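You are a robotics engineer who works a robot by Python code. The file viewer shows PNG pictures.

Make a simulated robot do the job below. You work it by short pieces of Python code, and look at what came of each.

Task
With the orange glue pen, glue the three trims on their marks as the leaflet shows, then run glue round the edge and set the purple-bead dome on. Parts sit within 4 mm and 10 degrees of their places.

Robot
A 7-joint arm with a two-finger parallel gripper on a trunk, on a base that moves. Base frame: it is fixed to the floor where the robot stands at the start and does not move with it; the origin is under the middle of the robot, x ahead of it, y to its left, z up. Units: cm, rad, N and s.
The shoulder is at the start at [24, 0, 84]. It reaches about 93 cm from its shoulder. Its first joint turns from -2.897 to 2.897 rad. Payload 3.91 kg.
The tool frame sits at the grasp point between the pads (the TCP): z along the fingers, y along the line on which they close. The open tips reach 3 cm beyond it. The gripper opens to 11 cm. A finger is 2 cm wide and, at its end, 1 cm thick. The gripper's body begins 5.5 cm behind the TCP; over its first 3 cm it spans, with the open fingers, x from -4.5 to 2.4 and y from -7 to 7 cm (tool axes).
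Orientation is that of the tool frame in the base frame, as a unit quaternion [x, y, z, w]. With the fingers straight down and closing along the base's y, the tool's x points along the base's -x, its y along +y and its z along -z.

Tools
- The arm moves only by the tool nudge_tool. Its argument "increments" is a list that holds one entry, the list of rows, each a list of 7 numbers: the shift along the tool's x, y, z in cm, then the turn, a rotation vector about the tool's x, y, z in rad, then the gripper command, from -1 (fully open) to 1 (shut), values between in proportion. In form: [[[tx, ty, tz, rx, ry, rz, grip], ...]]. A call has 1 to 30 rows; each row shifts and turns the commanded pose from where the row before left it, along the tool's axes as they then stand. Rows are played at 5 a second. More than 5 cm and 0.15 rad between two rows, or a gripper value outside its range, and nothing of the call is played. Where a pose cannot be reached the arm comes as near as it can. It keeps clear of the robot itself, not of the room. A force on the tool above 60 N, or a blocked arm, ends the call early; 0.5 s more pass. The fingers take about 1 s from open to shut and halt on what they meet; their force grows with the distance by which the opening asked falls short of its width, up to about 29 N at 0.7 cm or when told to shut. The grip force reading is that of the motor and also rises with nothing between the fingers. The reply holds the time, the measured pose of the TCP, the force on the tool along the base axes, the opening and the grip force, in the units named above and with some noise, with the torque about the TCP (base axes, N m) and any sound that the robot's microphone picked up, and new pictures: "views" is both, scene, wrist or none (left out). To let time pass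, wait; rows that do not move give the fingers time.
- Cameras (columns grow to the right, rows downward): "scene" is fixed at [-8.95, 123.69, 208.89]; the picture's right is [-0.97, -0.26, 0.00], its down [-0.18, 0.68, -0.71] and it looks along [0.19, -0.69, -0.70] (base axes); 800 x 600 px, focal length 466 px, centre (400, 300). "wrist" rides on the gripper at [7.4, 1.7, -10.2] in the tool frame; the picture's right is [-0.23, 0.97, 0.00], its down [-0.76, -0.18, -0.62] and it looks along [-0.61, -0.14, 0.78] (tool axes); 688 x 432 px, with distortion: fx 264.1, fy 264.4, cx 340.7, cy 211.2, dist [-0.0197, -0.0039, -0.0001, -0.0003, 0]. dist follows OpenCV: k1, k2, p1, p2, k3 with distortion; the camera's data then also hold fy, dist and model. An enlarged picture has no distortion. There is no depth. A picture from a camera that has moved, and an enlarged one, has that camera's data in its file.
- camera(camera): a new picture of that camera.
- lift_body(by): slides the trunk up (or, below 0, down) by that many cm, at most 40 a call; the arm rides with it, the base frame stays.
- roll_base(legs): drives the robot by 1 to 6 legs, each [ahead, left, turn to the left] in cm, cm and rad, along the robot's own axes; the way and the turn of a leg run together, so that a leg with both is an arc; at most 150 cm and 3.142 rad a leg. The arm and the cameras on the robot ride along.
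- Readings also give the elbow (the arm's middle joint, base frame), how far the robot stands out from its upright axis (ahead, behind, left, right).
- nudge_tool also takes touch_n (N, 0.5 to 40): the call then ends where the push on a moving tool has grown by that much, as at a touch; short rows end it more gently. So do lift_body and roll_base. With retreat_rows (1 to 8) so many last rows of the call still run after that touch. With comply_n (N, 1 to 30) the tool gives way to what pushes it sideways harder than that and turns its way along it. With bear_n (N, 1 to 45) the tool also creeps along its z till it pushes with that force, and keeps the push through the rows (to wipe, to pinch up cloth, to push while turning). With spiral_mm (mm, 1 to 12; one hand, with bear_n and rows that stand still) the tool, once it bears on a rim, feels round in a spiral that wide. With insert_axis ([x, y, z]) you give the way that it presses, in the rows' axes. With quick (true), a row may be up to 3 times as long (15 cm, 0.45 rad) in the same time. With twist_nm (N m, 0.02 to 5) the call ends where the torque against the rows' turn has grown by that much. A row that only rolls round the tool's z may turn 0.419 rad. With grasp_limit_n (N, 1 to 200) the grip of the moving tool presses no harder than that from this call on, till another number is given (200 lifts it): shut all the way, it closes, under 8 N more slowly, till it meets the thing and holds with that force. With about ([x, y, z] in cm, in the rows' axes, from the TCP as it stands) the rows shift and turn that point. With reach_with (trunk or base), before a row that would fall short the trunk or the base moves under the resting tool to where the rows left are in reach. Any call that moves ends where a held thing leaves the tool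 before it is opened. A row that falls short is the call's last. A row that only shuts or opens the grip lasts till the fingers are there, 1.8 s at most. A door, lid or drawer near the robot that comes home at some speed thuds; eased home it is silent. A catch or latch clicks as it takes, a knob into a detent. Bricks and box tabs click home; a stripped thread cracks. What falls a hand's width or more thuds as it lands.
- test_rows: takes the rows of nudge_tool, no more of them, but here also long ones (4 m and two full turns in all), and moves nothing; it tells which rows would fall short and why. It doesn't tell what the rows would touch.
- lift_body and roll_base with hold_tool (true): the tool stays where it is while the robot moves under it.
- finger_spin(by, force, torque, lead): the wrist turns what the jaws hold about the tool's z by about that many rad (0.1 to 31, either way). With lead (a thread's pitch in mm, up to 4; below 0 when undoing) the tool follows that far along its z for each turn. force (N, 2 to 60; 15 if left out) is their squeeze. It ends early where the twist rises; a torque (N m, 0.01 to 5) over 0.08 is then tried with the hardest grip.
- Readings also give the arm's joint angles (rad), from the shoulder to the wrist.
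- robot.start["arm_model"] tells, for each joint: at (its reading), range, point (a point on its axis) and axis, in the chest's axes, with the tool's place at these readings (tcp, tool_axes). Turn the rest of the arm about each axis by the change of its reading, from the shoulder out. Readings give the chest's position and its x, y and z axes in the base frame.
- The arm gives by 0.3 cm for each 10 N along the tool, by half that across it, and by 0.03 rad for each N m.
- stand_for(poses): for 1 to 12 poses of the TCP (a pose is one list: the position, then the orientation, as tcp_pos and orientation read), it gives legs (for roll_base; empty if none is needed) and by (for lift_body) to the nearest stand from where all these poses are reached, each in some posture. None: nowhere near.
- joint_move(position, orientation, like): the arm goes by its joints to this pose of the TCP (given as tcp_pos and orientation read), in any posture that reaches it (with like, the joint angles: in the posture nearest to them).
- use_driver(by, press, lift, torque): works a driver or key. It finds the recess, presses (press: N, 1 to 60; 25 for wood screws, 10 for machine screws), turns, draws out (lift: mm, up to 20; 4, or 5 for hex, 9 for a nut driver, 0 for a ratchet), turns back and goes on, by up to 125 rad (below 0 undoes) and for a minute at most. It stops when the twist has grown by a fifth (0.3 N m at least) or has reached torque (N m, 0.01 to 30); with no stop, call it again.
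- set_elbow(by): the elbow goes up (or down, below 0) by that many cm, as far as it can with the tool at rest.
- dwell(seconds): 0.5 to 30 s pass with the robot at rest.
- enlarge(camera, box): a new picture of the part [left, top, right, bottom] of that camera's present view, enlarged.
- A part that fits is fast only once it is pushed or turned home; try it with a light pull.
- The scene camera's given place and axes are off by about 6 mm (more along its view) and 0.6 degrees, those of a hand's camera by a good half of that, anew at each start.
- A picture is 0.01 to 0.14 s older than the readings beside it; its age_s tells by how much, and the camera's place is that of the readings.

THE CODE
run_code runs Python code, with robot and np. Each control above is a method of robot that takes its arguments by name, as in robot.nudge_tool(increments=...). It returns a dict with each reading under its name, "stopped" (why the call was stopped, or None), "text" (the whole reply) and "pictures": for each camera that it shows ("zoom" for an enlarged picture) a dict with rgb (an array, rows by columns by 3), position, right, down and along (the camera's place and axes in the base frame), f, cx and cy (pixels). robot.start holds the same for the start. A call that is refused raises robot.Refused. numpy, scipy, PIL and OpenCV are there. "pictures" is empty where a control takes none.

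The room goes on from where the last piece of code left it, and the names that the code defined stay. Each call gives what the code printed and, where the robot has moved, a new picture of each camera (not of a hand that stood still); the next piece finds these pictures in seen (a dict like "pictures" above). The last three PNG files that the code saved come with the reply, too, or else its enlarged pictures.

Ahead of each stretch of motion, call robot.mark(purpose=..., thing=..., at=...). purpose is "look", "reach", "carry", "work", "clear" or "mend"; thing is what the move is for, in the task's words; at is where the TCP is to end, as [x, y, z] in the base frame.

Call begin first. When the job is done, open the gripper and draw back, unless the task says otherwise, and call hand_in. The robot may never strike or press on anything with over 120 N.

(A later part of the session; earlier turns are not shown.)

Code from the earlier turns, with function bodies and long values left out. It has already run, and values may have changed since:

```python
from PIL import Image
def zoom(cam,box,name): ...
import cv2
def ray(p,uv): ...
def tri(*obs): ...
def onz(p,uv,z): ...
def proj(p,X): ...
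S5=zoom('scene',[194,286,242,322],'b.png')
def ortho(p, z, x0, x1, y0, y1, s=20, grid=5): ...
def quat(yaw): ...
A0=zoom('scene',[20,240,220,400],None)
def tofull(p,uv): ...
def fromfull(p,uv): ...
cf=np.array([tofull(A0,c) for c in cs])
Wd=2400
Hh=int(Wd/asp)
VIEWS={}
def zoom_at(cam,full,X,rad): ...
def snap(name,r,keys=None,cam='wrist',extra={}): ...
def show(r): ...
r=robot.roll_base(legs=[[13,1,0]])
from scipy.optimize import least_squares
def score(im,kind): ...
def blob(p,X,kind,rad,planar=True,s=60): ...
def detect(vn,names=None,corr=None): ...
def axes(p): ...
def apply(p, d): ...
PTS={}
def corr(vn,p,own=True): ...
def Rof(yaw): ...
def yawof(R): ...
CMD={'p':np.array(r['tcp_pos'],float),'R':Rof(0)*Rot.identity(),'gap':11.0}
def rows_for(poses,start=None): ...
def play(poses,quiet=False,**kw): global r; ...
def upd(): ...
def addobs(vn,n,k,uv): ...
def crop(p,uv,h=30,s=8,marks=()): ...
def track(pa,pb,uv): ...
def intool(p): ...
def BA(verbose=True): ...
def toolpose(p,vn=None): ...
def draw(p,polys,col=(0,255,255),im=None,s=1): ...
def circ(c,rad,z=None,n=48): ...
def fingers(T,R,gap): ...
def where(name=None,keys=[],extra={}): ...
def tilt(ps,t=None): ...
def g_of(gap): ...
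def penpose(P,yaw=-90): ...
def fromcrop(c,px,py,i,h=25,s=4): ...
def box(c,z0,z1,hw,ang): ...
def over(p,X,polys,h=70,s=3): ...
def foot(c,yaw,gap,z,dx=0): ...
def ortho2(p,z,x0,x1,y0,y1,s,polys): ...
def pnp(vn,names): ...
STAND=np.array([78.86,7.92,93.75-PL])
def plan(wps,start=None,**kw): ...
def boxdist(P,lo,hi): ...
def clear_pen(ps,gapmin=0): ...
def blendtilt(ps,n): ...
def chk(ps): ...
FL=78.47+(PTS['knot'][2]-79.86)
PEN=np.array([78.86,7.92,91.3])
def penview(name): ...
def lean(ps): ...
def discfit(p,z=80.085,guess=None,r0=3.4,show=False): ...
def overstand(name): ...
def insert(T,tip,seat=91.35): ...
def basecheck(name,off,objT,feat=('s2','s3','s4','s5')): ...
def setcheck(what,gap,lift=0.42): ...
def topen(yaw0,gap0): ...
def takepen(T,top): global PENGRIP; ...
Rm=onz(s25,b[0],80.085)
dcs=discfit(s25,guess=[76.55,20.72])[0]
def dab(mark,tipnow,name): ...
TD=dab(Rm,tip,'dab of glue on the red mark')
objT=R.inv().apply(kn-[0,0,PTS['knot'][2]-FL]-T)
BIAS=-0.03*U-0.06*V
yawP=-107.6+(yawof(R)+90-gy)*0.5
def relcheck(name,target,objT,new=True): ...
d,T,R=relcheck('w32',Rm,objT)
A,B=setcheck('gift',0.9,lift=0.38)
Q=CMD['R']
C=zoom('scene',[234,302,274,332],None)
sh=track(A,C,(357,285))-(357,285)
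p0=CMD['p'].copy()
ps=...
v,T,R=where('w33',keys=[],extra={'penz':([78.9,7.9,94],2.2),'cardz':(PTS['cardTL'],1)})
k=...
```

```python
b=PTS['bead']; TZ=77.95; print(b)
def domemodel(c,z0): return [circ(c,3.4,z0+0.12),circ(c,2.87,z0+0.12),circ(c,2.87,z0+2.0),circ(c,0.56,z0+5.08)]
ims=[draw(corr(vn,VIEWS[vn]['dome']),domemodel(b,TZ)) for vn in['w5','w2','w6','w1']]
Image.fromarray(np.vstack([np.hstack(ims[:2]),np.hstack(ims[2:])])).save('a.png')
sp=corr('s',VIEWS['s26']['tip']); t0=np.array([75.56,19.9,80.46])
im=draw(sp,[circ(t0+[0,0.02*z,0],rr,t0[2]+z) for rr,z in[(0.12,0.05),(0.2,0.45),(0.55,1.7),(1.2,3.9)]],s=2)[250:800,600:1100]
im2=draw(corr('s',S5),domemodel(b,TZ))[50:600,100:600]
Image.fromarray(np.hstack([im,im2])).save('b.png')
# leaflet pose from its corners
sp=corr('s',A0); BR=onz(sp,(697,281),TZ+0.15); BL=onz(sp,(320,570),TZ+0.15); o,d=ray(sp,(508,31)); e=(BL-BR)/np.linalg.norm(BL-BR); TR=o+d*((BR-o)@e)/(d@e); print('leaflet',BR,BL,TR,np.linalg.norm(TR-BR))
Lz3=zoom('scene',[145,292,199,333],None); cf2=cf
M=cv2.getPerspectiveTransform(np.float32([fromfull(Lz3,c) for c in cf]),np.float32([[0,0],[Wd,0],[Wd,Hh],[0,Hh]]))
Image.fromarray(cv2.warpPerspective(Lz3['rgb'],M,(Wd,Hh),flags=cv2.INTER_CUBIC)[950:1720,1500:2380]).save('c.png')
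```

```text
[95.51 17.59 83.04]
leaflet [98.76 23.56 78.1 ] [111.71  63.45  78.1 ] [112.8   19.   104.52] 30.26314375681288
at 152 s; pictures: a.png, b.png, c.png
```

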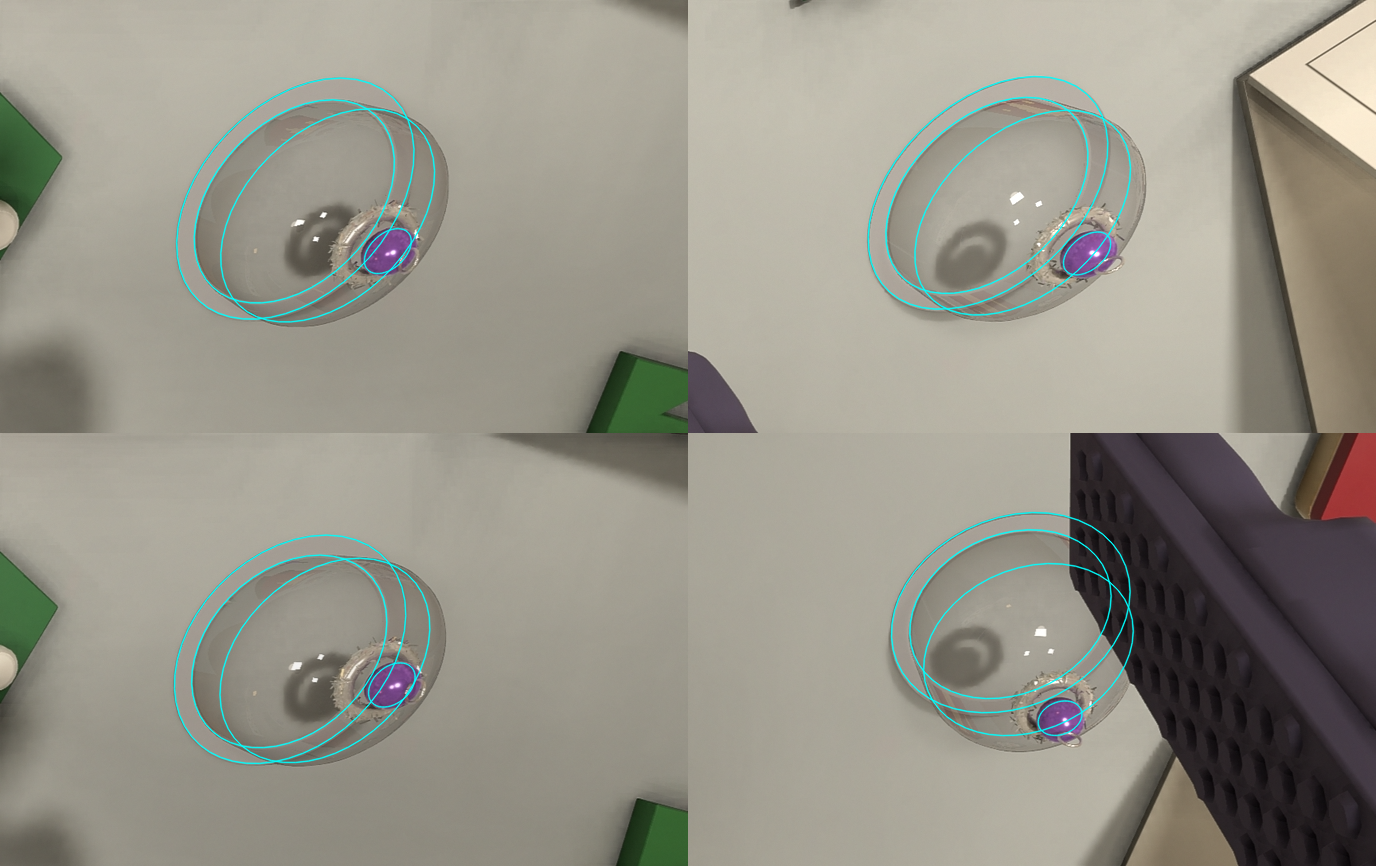

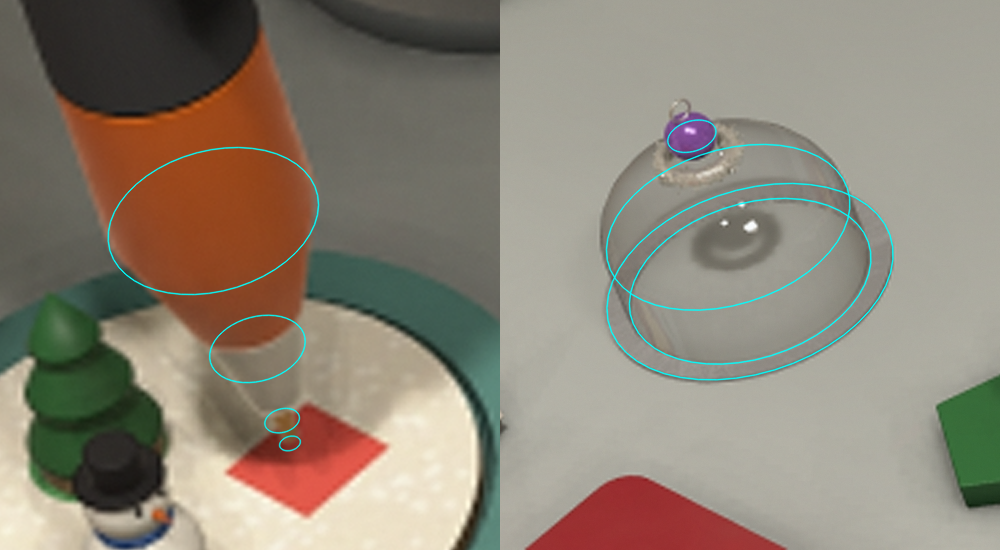

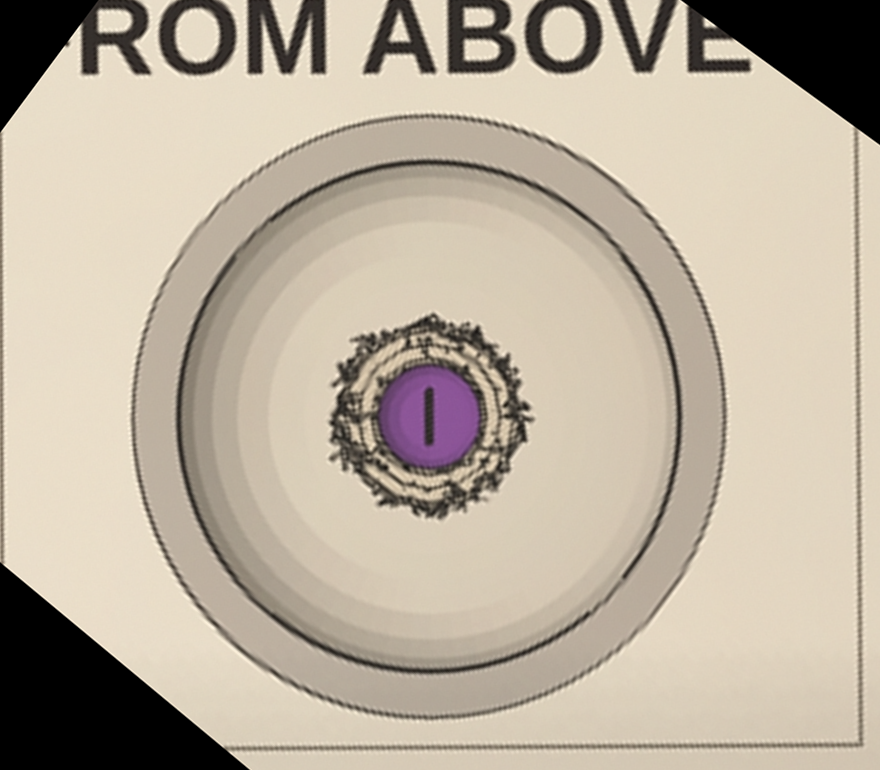

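```python
def loop(c,az,zc=83.82,rr=0.29):
    a=np.linspace(0,2*np.pi,40); return np.stack([c[0]+rr*np.cos(a)*np.cos(np.radians(az)),c[1]+rr*np.cos(a)*np.sin(np.radians(az)),zc+rr*np.sin(a)],1)
p=corr('w1',VIEWS['w1']['dome']); e1,e2=onz(p,(370,303),83.82),onz(p,(393,311),83.82); az=np.degrees(np.arctan2(*(e2-e1)[1::-1])); print(az,e1,e2)
views=[corr(vn,VIEWS[vn]['dome']) for vn in['w1','w2','w5','w26']]+[corr('s',S5)]
rows_=[np.hstack([over(p,[b[0],b[1],83.7],[loop(b,a_)] if a_ is not None else [],h=28,s=5) for p in views]) for a_ in[None,az]]
Image.fromarray(np.vstack(rows_)).save('a.png')
```

```text
55.309567940569295 [95.46 17.33 83.82] [95.86 17.91 83.82]
at 152 s; pictures: a.png
```

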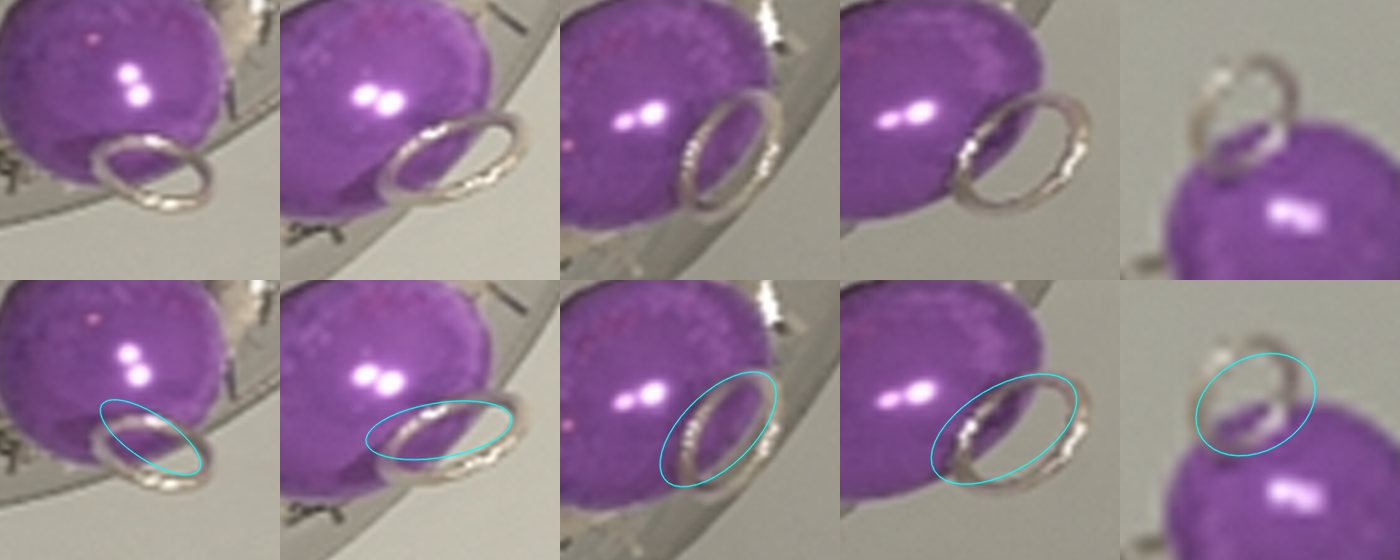

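```python
picks=[[(97,155),(135,139),(208,183),(175,207),(120,187),(185,155)],[(385,185),(430,128),(500,117),(522,132),(480,178),(420,200)],[(687,190),(712,125),(760,95),(776,120),(748,180),(705,211)],[(958,175),(990,120),(1050,98),(1085,125),(1055,187),(995,208)],[(1197,130),(1222,75),(1262,60),(1293,100),(1275,142),(1225,170)]]
ob=[]
for i,(p,pk) in enumerate(zip(views,picks)):
    c=proj(p,[b[0],b[1],83.7]); u0,w0=int(c[0]*5)-140,int(c[1]*5)-140
    ob.append(np.array([((u0+x-280*i+.5)/5-.5,(w0+y+.5)/5-.5) for x,y in pk]))
def loop(c,az,zc=83.82,rr=0.29,n=300):
    a=np.linspace(0,2*np.pi,n); return np.stack([c[0]+rr*np.cos(a)*np.cos(np.radians(az)),c[1]+rr*np.cos(a)*np.sin(np.radians(az)),zc+rr*np.sin(a)],1)
def f(x):
    out=[]
    for i,(p,o) in enumerate(zip(views,ob)):
        uv=proj(p,loop(b,x[0],x[1],x[2]))+x[3+2*i:5+2*i]; out+=list(np.linalg.norm(o[:,None]-uv[None],axis=2).min(1))
    return np.array(out+list(x[3:]*0.1))
so=least_squares(f,[70,83.88,0.28]+[0]*10,diff_step=1e-3,x_scale=[10,.1,.1]+[1]*10); print(so.x,np.abs(so.fun).mean())
for a_ in range(50,100,5):
    s2=least_squares(lambda x:f(np.r_[a_,x]),np.r_[83.9,0.28,np.ones(10)*0.1],x_scale=[.1,.1]+[1]*10); print(a_,round(s2.cost,2),s2.x[:2])
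Image.fromarray(np.hstack([over(p,[b[0],b[1],83.7],[loop(b,*so.x[:3])],h=28,s=5) for p in views])).save('a.png')
```

```text
[71.22 83.88  0.28 -0.37  1.25  0.92  0.63  0.93 -0.21  0.96  0.27 -1.26
 -0.06] 0.3273192733713103
50 56.77 [83.89  0.29]
55 34.9 [83.88  0.28]
60 18.2 [83.89  0.28]
65 7.95 [83.9   0.28]
70 3.38 [83.92  0.28]
75 3.69 [83.93  0.28]
80 8.69 [83.94  0.28]
85 18.84 [83.95  0.29]
90 34.96 [83.96  0.29]
95 57.8 [83.96  0.3 ]
at 152 s; pictures: a.png
```

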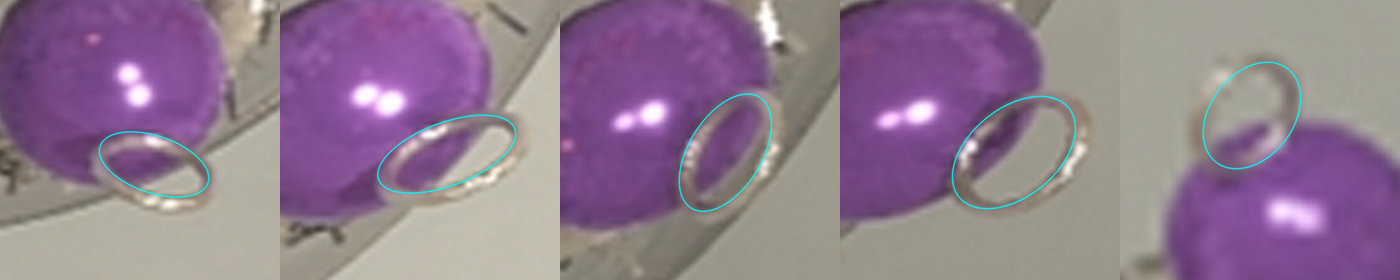

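```python
addobs('w33','cardTL','cardz',(314,675-433))
T,R=pnp('w33',['cardTL']); print(T,T-CMD['p'],(R*Rof(-90).inv()).as_rotvec()*1000)
top,e=tri((corr('w33',VIEWS['w33']['penz']),(305.5,239)),(corr('s',VIEWS['s33']['pen']),(252,135))); print('pen top',top,e)
slip=takepen(T,top); assert np.abs(slip).max()<5
dcs=discfit(corr('s',VIEWS['s33']['base']),guess=[76.55,20.72])[0]; print('disc',dcs)
RC=np.array([76.57,20.72,80.085]); RR=3.08; A0_=170.
def ringpt(a,rr=None): a=np.radians(a); return RC+(rr or RR)*np.array([np.cos(a),np.sin(a),0])
tipT=np.array([-0.18,0,12.1])
hov=ringpt(A0_)+[0,0,0.55]-Rof(-90).apply(tipT); p0=CMD['p'].copy()
ps=lean(plan([([p0[0],p0[1],99.5],-90,0,1.3,14),([hov[0]+0.3,hov[1]-1.0,99.0],-90,0,2.5,18),(hov+[0,0,3.3],-90,0,1.0,12),(hov,-90,0,0,6)],amax=35))
chk(ps)
robot.mark(purpose='carry',thing='orange glue pen to the edge of the base',at=[float(x) for x in hov])
play(ps)
v,T,R=where('w34',keys=['base','dome'],extra={'tip':(ringpt(A0_),2.5)})
VIEWS['s34']={'tip':zoom('scene',[234,300,274,330],None)}
upd(); detect('w34',['bead'],corr)
ax=[CMD['p']+CMD['R'].apply(tipT),CMD['p']+CMD['R'].apply(tipT-[0,0,6])]
Image.fromarray(draw(corr('s',VIEWS['s34']['tip']),[ax])).save('a.png');Image.fromarray(np.vstack([v['tip']['rgb'],v['base']['rgb']])).save('b.png')
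```

```text
[78.92  8.   91.72] [ 0.06  0.08 -0.08] [-0.29  2.77 -4.29]
pen top [78.88  8.22 93.75] [0.03272624440612605, 0.03272624440611709]
move [-0.04  0.07 -0.42]
t 153.6 rows 3 tcp [78.93, 8.19, 91.28] err [ 0.11  0.2  -0.1 ] mrad [-2.  6. -3.] F [0.6, -0.1, -0.2] gap 2.32 29.2 elbow [62.83, -24.34, 113.31] stopped None
[0.01, -0.06, 0.02]
t 155.4 rows 7 tcp [78.78, 8.13, 95.48] err [-0.04  0.14 -0.1 ] mrad [-3.  7. -3.] F [0.3, 0.5, -1.8] gap 2.32 29.1 elbow [62.34, -24.04, 115.47] stopped None
slip px [ 0.1 -0.2]
disc [76.52 20.73  3.42]
12 rows; max step 3.42 0.0
t 158.2 rows 12 tcp [73.52, 21.6, 92.72] err [-0.02  0.17 -0.01] mrad [-3.  7. -3.] F [0.1, 0.1, -0.3] gap 2.28 28.7 elbow [69.08, -14.05, 115.92] stopped None
   cam-tcp [73.64 21.45 92.68] err [ 0.1   0.01 -0.05] mrad [-1.6  5.4 -3.5] age 0.039
w34 bead [510.1 257.4] area 0.97 [95.58 17.54 83.04]
at 158 s; pictures: scene, wrist, c.png, a.png, b.png
```

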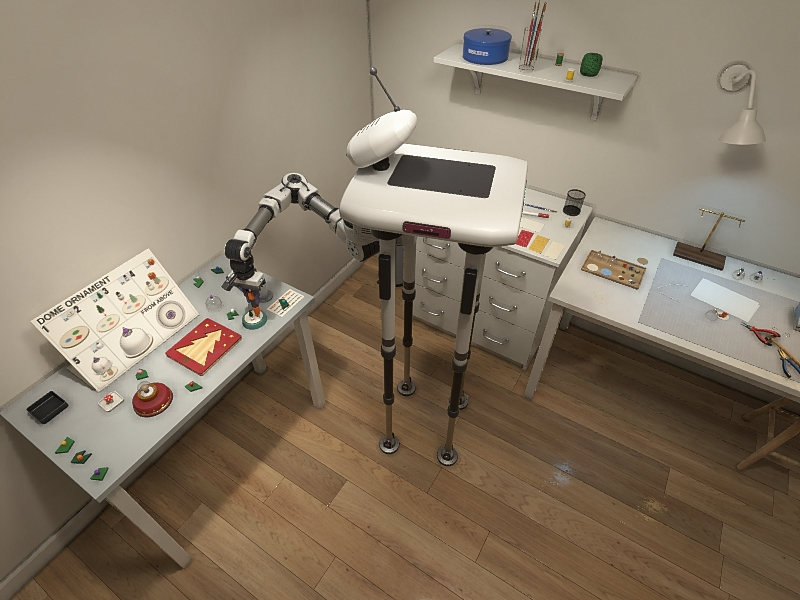

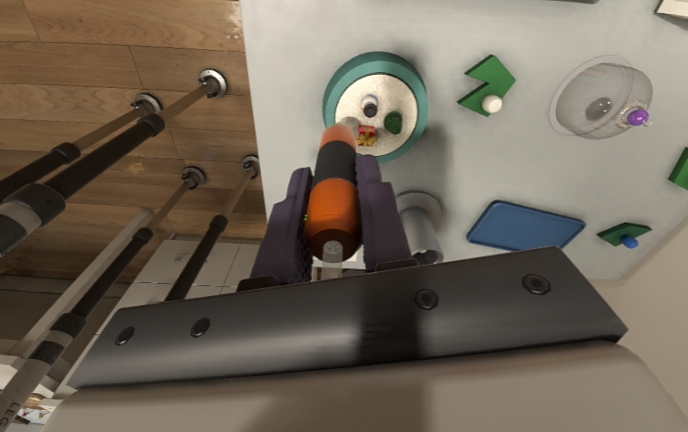

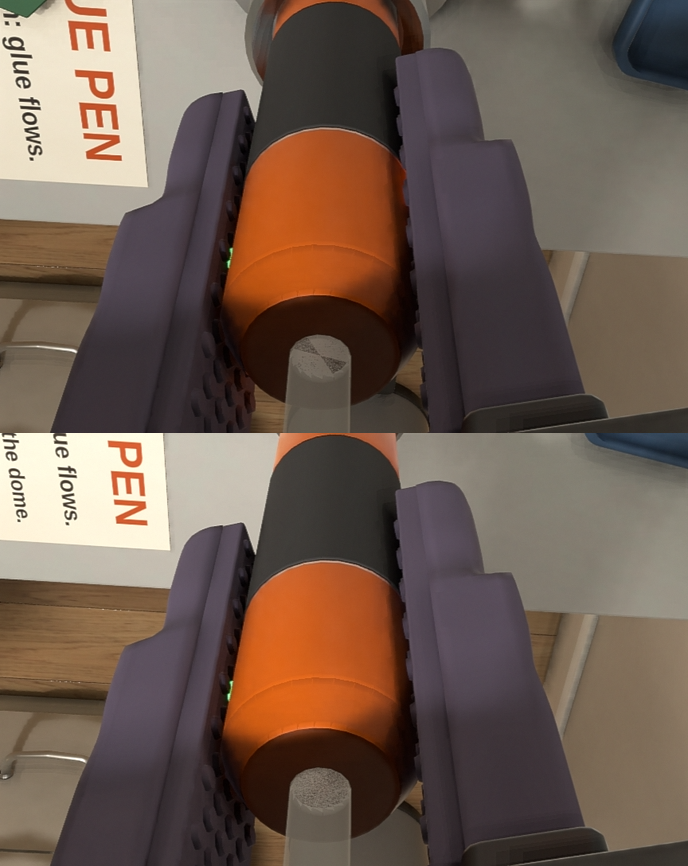

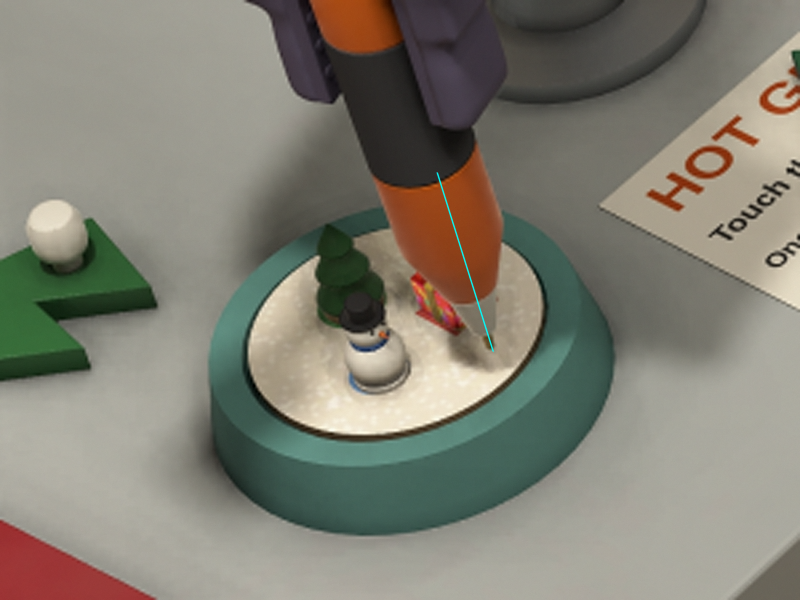

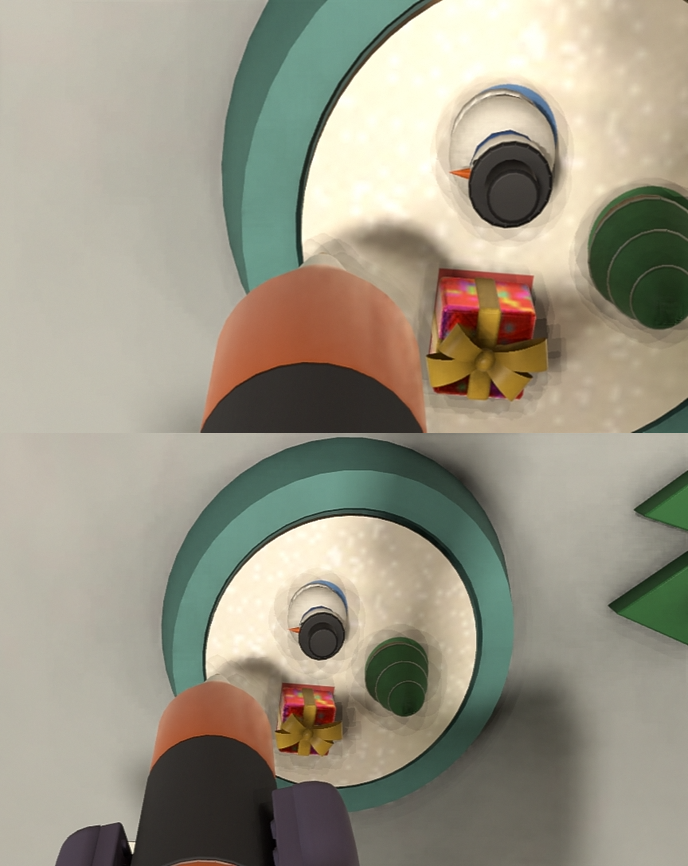

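```python
v=VIEWS['w34']; p=corr('w34',v['base']); dcw=discfit(p,guess=[76.55,20.72])[0]; print(dcw)
PTS['dc']=np.array([*dcs[:2],80.085]); addobs('w34','dc','base',proj(p,[*dcw[:2],80.085]))
T,R=pnp('w34',['dc','bead']); print(T,T-CMD['p'])
tip,e=tri((corr('s',VIEWS['s34']['tip']),(489,349)),(corr('w34',v['tip']),(322,252))); print('tip',tip,e,'tool',R.inv().apply(tip-T),'want',ringpt(A0_))
print('scene only',onz(corr('s',VIEWS['s34']['tip']),(489,349),80.55))
DOME=np.array([95.51,17.59]); yawD=-120.; yawE=yawD+90.1; DZ=TZ+0.75+3
def todome():
    p0=CMD['p'].copy()
    return [(p0,CMD['R'],7.6)]+lean(plan([([p0[0]+0.3,13.3,93.6],-92,7.6,2.5,22),([93.5,17.2,91.0],yawD,7.6,3,24),([*DOME,86.0],yawD,7.6,1.5,20),([*DOME,DZ+0.1],yawD,7.6,0,13)],amax=55))
def carrydome(hov,gap):
    p0=CMD['p'].copy()
    return lean(plan([(p0+[-0.3,0,7.4],yawD+20,gap,3.0,22),([hov[0]+0.8,hov[1],89.6],yawE-6,gap,2.5,24),(hov,yawE,gap,0,12)],amax=55,wmax=42.5))
save=dict(CMD)
CMD['p']=np.array([78.86,8.05,91.45]); ps=todome(); chk(ps); print(clear_pen(ps)); pre=[(CMD['p'],CMD['R'],0)]
CMD['p'],CMD['R']=ps[-1][0],ps[-1][1]; hovD=np.array([*dcs[:2],80.085+1.6+3.75]); ps2=carrydome(hovD,5.4); chk(ps2); print(clear_pen(ps2))
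for p_,Q_,g in ps+ps2: print(p_,round(yawof(Q_)))
CMD.update(save)
print(robot.test_rows(increments=[rows_for(pre+ps+ps2)])['text'])
```

```text
[76.66 20.59  3.41]
[73.51 21.58 92.73] [-0.03  0.14 -0.  ]
tip [73.51 21.47 80.9 ] [0.004897801496144118, 0.004897801496145782] tool [-0.12  0.03 11.83] want [73.54 21.25 80.08]
scene only [73.74 21.18 80.55]
11 rows; max step 4.18 0.136
[ 0.6   0.72  1.3   2.13  2.97  4.66  7.49  9.54 10.46 10.69 10.69]
13 rows; max step 2.78 0.143
[10.4   9.76  9.34  8.14  6.63  5.29  4.24  3.53  3.24  3.13  3.22  3.39
  3.3 ]
[78.86  8.05 91.45] -90
[78.91  8.92 91.81] -90
[79.09 11.51 92.86] -91
[80.78 13.67 93.28] -95
[84.52 14.76 92.63] -102
[88.49 15.84 91.91] -110
[92.34 16.88 91.  ] -118
[94.61 17.41 88.25] -120
[95.49 17.59 85.1 ] -120
[95.51 17.59 82.74] -120
[95.51 17.59 81.8 ] -120
[95.47 17.59 82.82] -117
[95.36 17.59 85.6 ] -110
[94.83 17.66 88.05] -102
[93.3  17.93 89.13] -93
[91.1  18.31 89.29] -85
[88.82 18.71 89.34] -77
[86.54 19.11 89.39] -69
[84.26 19.51 89.44] -61
[81.98 19.91 89.5 ] -53
[79.7  20.31 89.55] -44
[77.6  20.65 88.77] -36
[76.71 20.73 86.43] -31
[76.52 20.73 85.43] -30
every row is in reach
at 158 s; pictures: scene, wrist
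```

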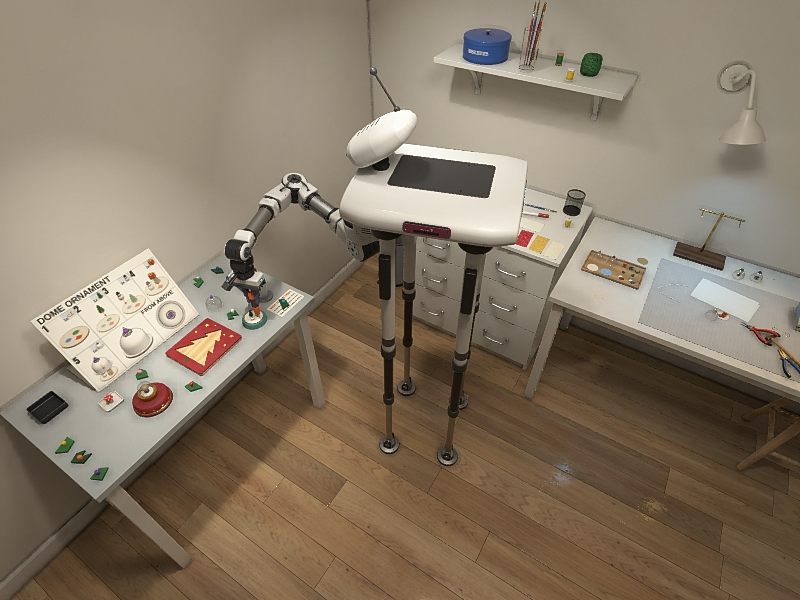

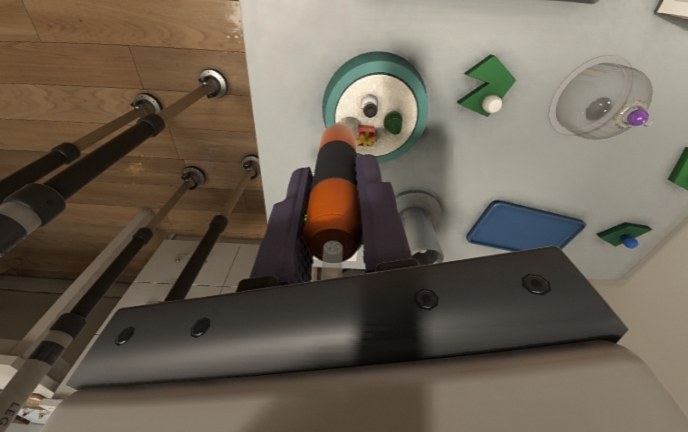

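```python
tip=np.array([73.56,21.39,80.76]); RC=np.array([76.55,20.72,80.085])
d=ringpt(A0_)-tip; print(d); p0=CMD['p'].copy(); Q=CMD['R']
robot.mark(purpose='work',thing='glue round the edge of the base',at=[float(x) for x in p0+d])
lat=np.array([d[0],d[1],0])*0.7
ps=[(p0+lat*0.7+[0,0,-0.35],Q,0.0),(p0+lat+[0,0,-0.6],Q,0.0),(p0+lat+[0,0,-0.76],Q,0.0)]; ps+=[ps[-1]]
t0=r['time_s']; play(ps); TD=t0+0.3+0.27+0.4; print(r.get('mean force'),r['moment'],'glue age',r['time_s']-TD)
def ringview(name):
    v,T,R=where(name,keys=['base']); VIEWS['s'+name]={'tip':zoom('scene',[234,300,274,330],None)}
    Image.fromarray(draw(corr('s',VIEWS['s'+name]['tip']),[])).save('a.png')
    Image.fromarray(np.hstack([ortho2(corr('s',VIEWS['s'+name]['tip']),80.12,72,81,16.2,25.2,60,[circ(RC,3.05)]),ortho2(corr(name,v['base']),80.12,72,81,16.2,25.2,60,[circ(RC,3.05)])])).save('b.png')
ringview('w35')
```

```text
[-0.04 -0.14 -0.68]
t 159.0 rows 4 tcp [73.46, 21.53, 91.93] err [-0.05  0.19 -0.04] mrad [-3.  7. -3.] F [-0.1, -0.3, -1.2] gap 2.28 29.2 elbow [69.38, -14.23, 115.43] stopped None
None [-0.03, -0.01, 0.01] glue age -0.17000000000001592
   cam-tcp [73.68 21.46 91.83] err [ 0.18  0.12 -0.15] mrad [-2.2  6.2 -6. ] age 0.022
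at 159 s; pictures: scene, wrist, a.png, b.png
```

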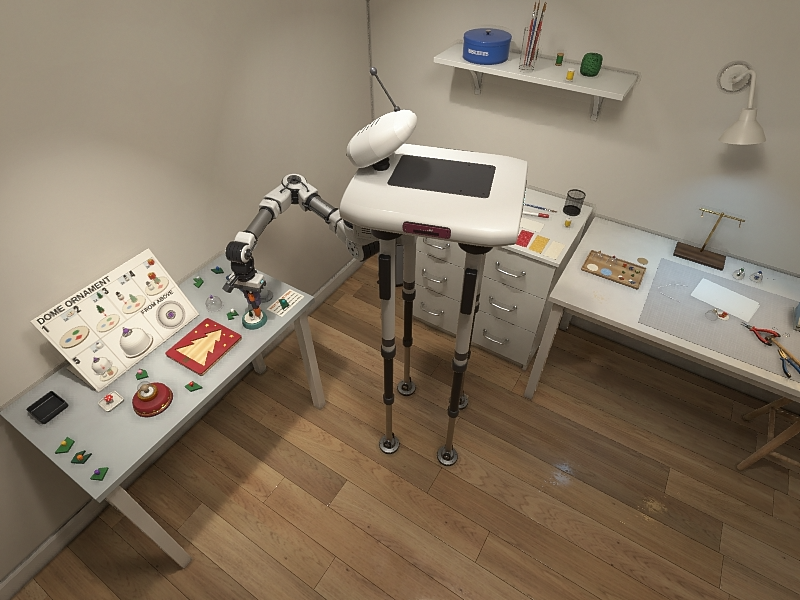

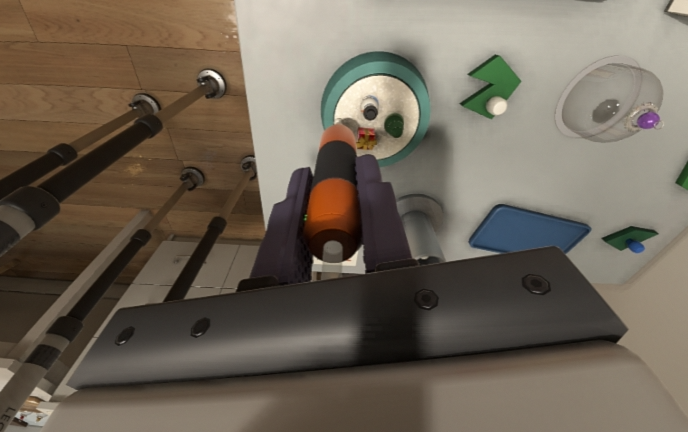

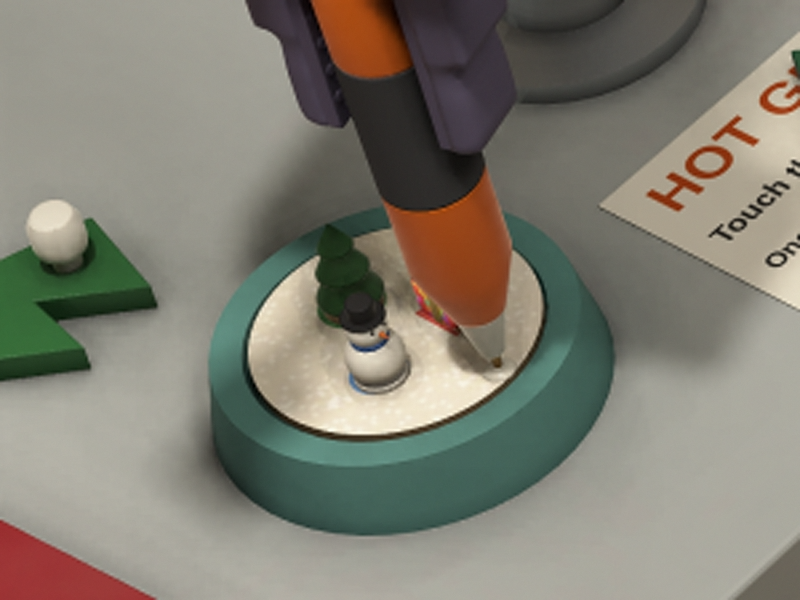

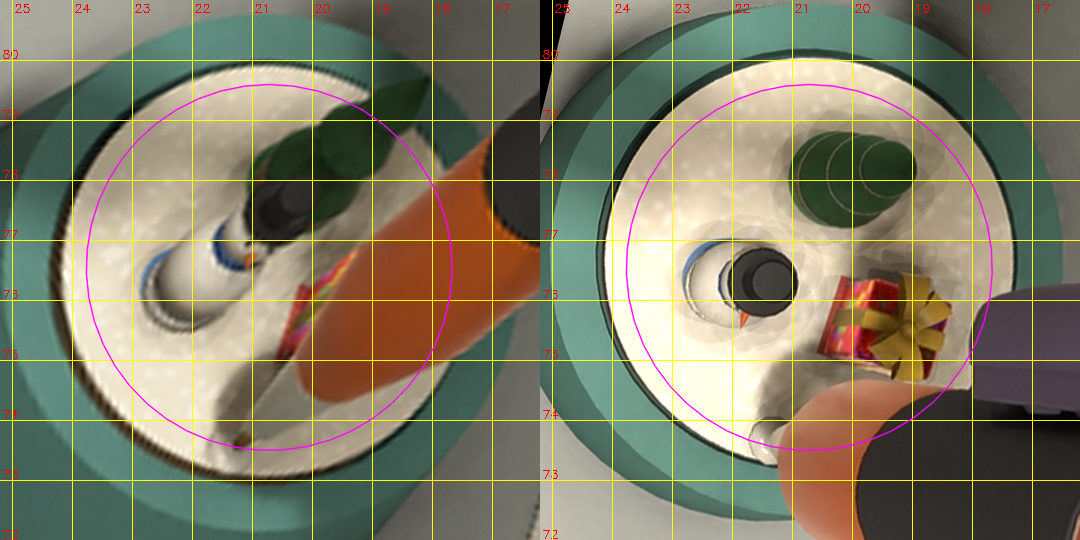

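```python
TD=158.9
base0=CMD['p']-ringpt(A0_)+np.array([0.02,-0.04,0])   # TCP offset from the tip's path
angs=[A0_+a for a in[12,31,50,69,88,107,122]]
ps=[(ringpt(a)+base0+[0,0,-z],Q,0.0) for a,z in zip(angs,[0.08,0.12,0.12,0.12,0.12,0.12,0.12])]
play(ps); print(r['moment'],'glue age',r['time_s']-TD)
ringview('w36')
```

```text
t 160.8 rows 7 tcp [77.65, 17.91, 91.86] err [-0.06  0.    0.01] mrad [-2. 14. -6.] F [-2.4, -0.4, 2.7] gap 2.28 28.9 elbow [67.79, -16.69, 115.02] stopped None
[-0.01, 0.22, 0.01] glue age 1.9000000000000057
   cam-tcp [77.83 17.81 92.02] err [ 0.12 -0.1   0.16] mrad [-4.6 12.4 -5.5] age 0.022
at 161 s; pictures: scene, wrist, a.png, b.png
```

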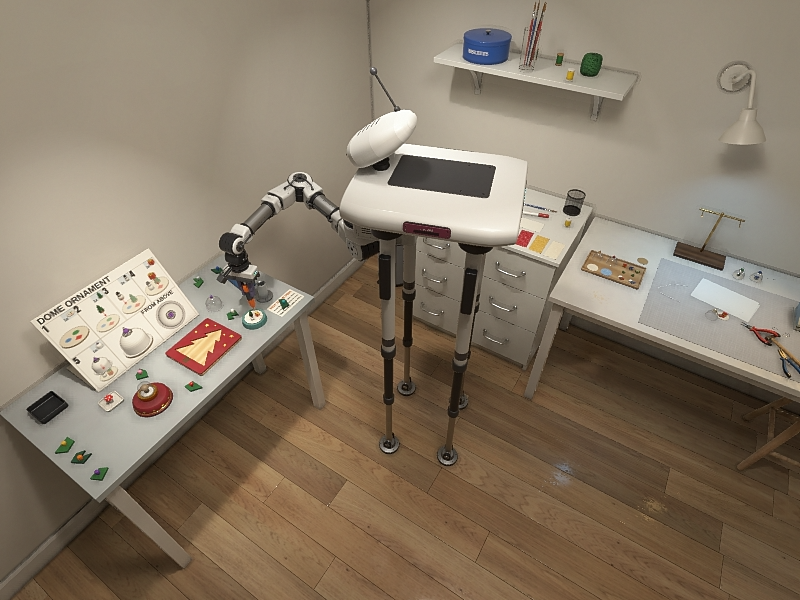

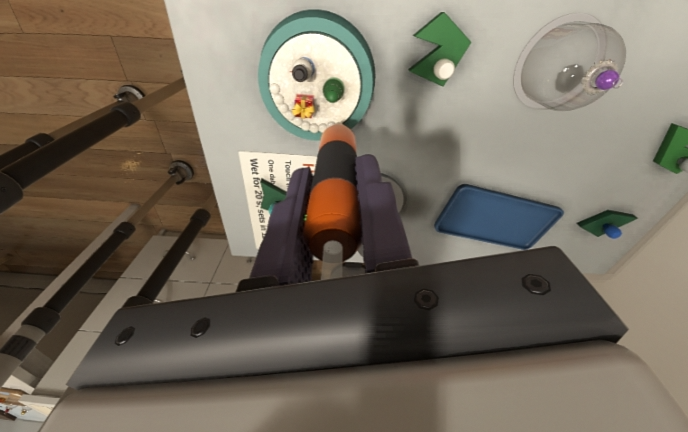

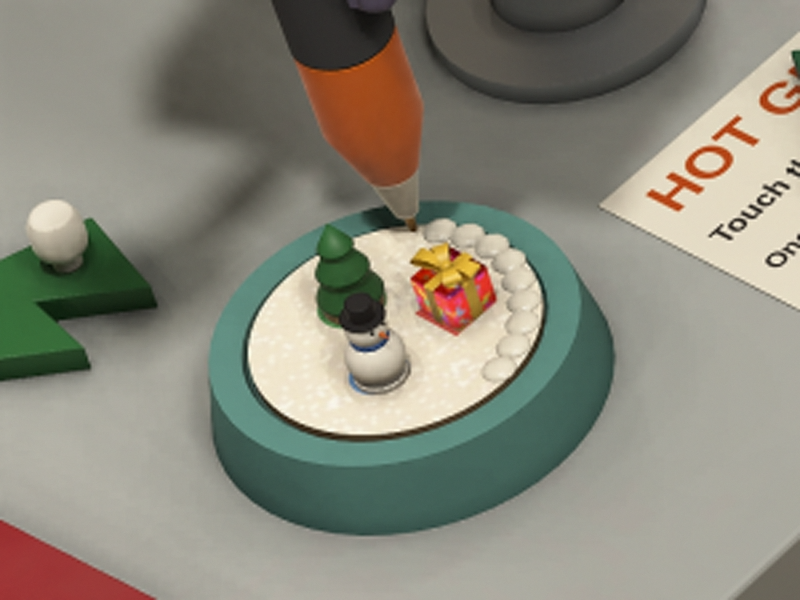

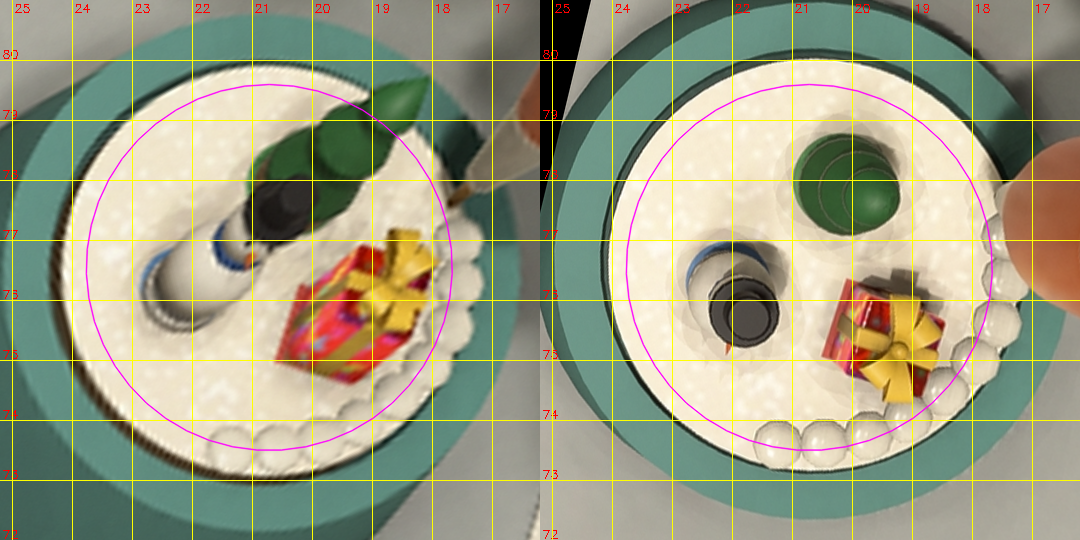

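```python
angs=[292+a for a in[12,31,50,69,88,107,126,145,164,183,202,221,236,243]]
ps=[]
for i,a in enumerate(angs):
    s=min(1,(i+1)/2); ps.append((ringpt(a,3.08-0.07*s)+base0+[0.01*s,0.06*s,-0.11],Q,0.0))
pe=ps[-1][0]; tgt=np.array([78.85,8.03,0]); D=tgt-pe; D[2]=0
rel=[(0,1.0),(0.03,3.7),(0.22,6.0),(0.52,6.9),(0.79,6.9),(0.95,6.7),(1,6.5)]
ps+=[(pe+D*s+[0,0,z],Q,0.0) for s,z in rel]; chk(ps)
play(ps); print('glue age',r['time_s']-TD)
tipT=np.array([-0.15,0.0,11.85])
overstand('w37')
sb=corr('s',VIEWS['sw37']['base']); Image.fromarray(np.hstack([VIEWS['sw37']['base']['rgb'][:540,150:700],ortho2(sb,80.15,72,81,16.2,25.2,60,[circ(RC,3.1)])])).save('b.png')
```

```text
21 rows; max step 4.32 0.0
t 165.5 rows 21 tcp [78.78, 8.27, 98.2] err [-0.07  0.24 -0.16] mrad [-1.  7. -6.] F [0.4, -0.3, -0.7] gap 2.29 29.0 elbow [61.95, -23.83, 116.58] stopped None
glue age 6.599999999999994
   cam-tcp [78.69  8.12 98.25] err [-0.16  0.09 -0.11] mrad [-1.5  5.4 -4.8] age 0.039
tip cam [78.66  7.97 86.4 ]
hat [376.89 353.45]
knot [316.65 150.4 ]
cardTL [315.86 231.93]
at 165 s; pictures: scene, wrist, a.png, c.png, b.png
```

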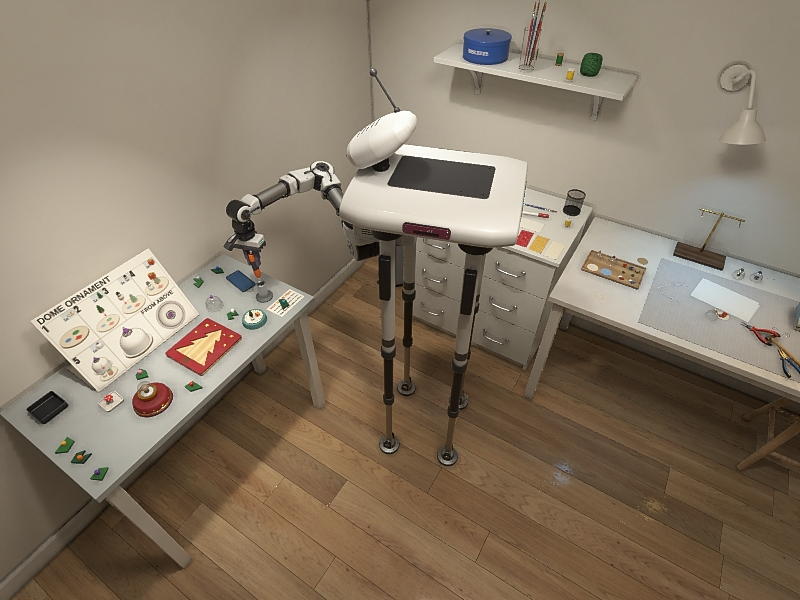

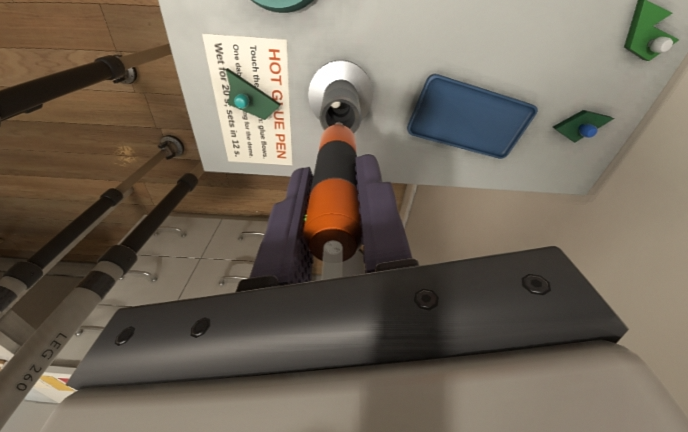

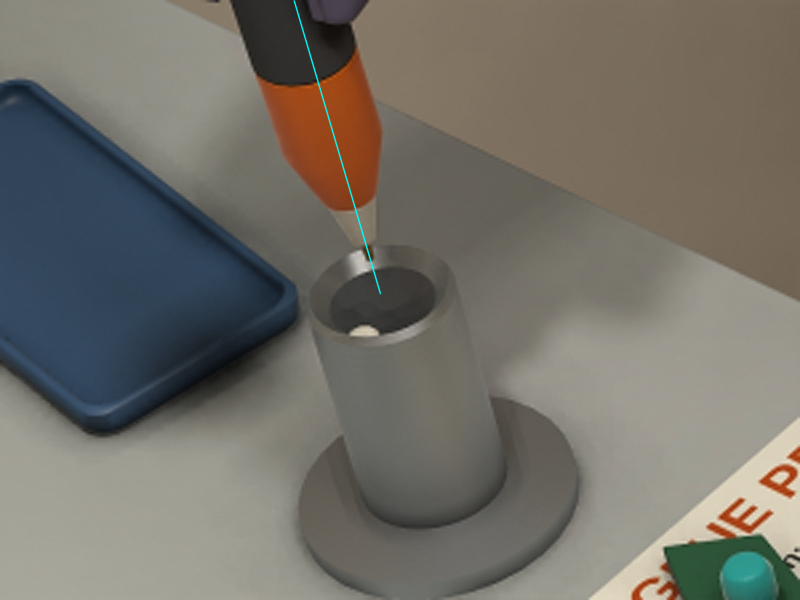

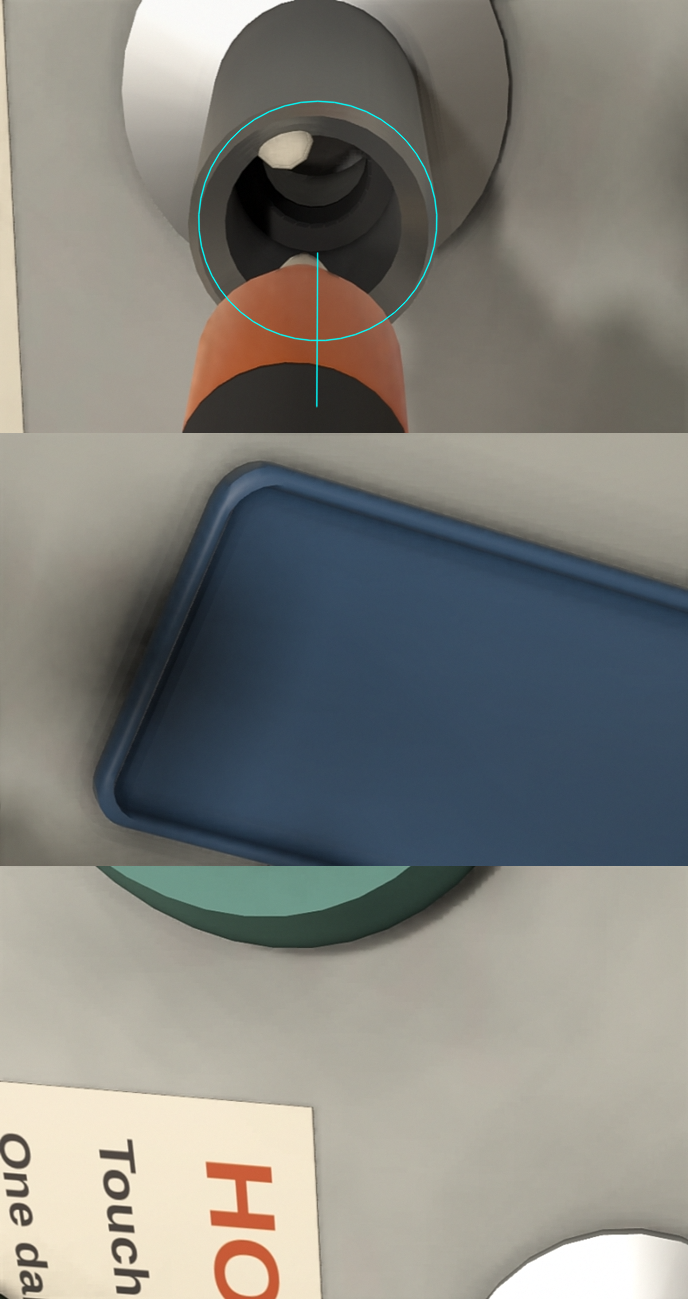

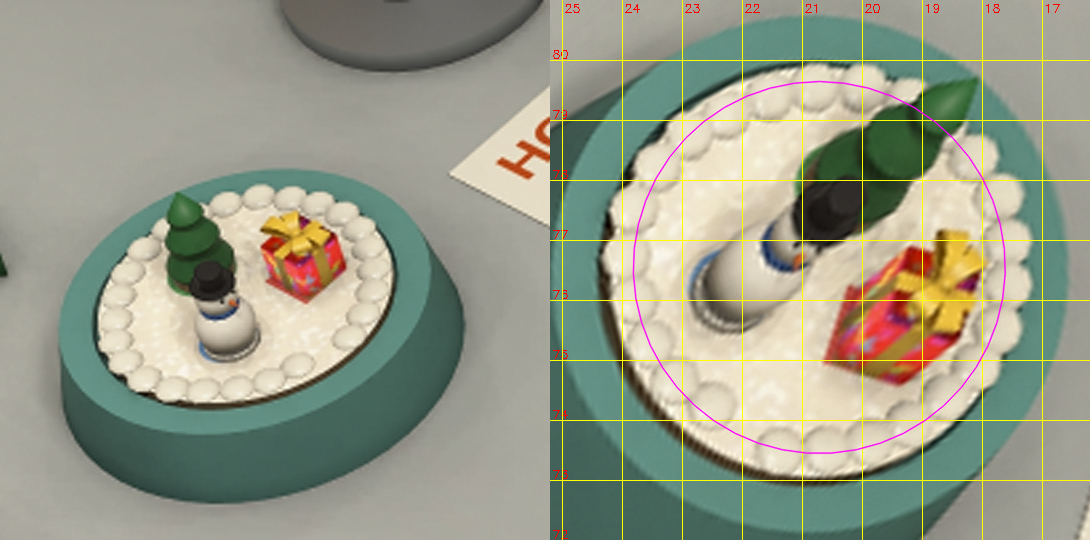

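```python
p0=CMD['p'].copy(); Q=CMD['R']; H=p0[2]-91.45; c=np.array([0.04,-0.04,0])
robot.mark(purpose='carry',thing='orange glue pen into its stand',at=[78.86,8.0,91.4])
play([(p0+c*s+[0,0,-H*d],Q,0.0) for s,d in [(0.8,0.12),(1,0.42),(1,0.72),(1,0.92),(1,1)]]); print(r['moment'],'glue age',r['time_s']-TD)
assert r['stopped'] is None and np.abs(r['force']).max()<10
CMD['p']=CMD['p']+np.array([0,0.05,-0.03])
ps=todome(); ps+=[(ps[-1][0],ps[-1][1],7.6),(ps[-1][0],ps[-1][1],5.35)]; chk(ps); assert clear_pen(ps)[2:].min()>0.9
robot.mark(purpose='reach',thing='purple-bead dome',at=[*map(float,DOME),DZ])
play(ps); print(r['moment'],'glue age',r['time_s']-TD)
v,T,R=where('w38',keys=[],extra={'dome':([*DOME,80.5],4.5)})
upd(); detect('w38',['bead'],corr)
VIEWS['s38']={'dome':zoom('scene',[190,280,242,319],None),'pen':zoom('scene',[234,256,302,307],'c.png')}
Image.fromarray(draw(corr('w38',v['dome']),domemodel(DOME,TZ))).save('a.png'); Image.fromarray(draw(corr('s',VIEWS['s38']['dome']),domemodel(DOME,TZ)[:1])).save('b.png')
```

```text
t 166.8 rows 5 tcp [78.86, 8.16, 91.51] err [-0.03  0.17  0.06] mrad [ 1.  9. -6.] F [-0.9, 1.0, 0.1] gap 2.3 29.0 elbow [62.47, -24.18, 113.66] stopped None
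[0.08, 0.04, -0.01] glue age 7.900000000000006
13 rows; max step 4.18 0.136
t 170.9 rows 13 tcp [95.4, 17.57, 81.67] err [-0.11 -0.02 -0.13] mrad [-3.  5. -3.] F [-0.2, -0.6, 0.1] gap 5.57 8.0 elbow [71.79, -9.13, 107.8] stopped None
[0.04, 0.0, -0.01] glue age 12.0
   cam-tcp [95.62 17.25 81.58] err [ 0.11 -0.34 -0.22] mrad [-3.3  3.5 -5.7] age 0.023
w38 bead [336.25 321.72] area 0.95 [95.72 17.43 83.04]
at 171 s; pictures: scene, wrist, c.png, a.png, b.png
```

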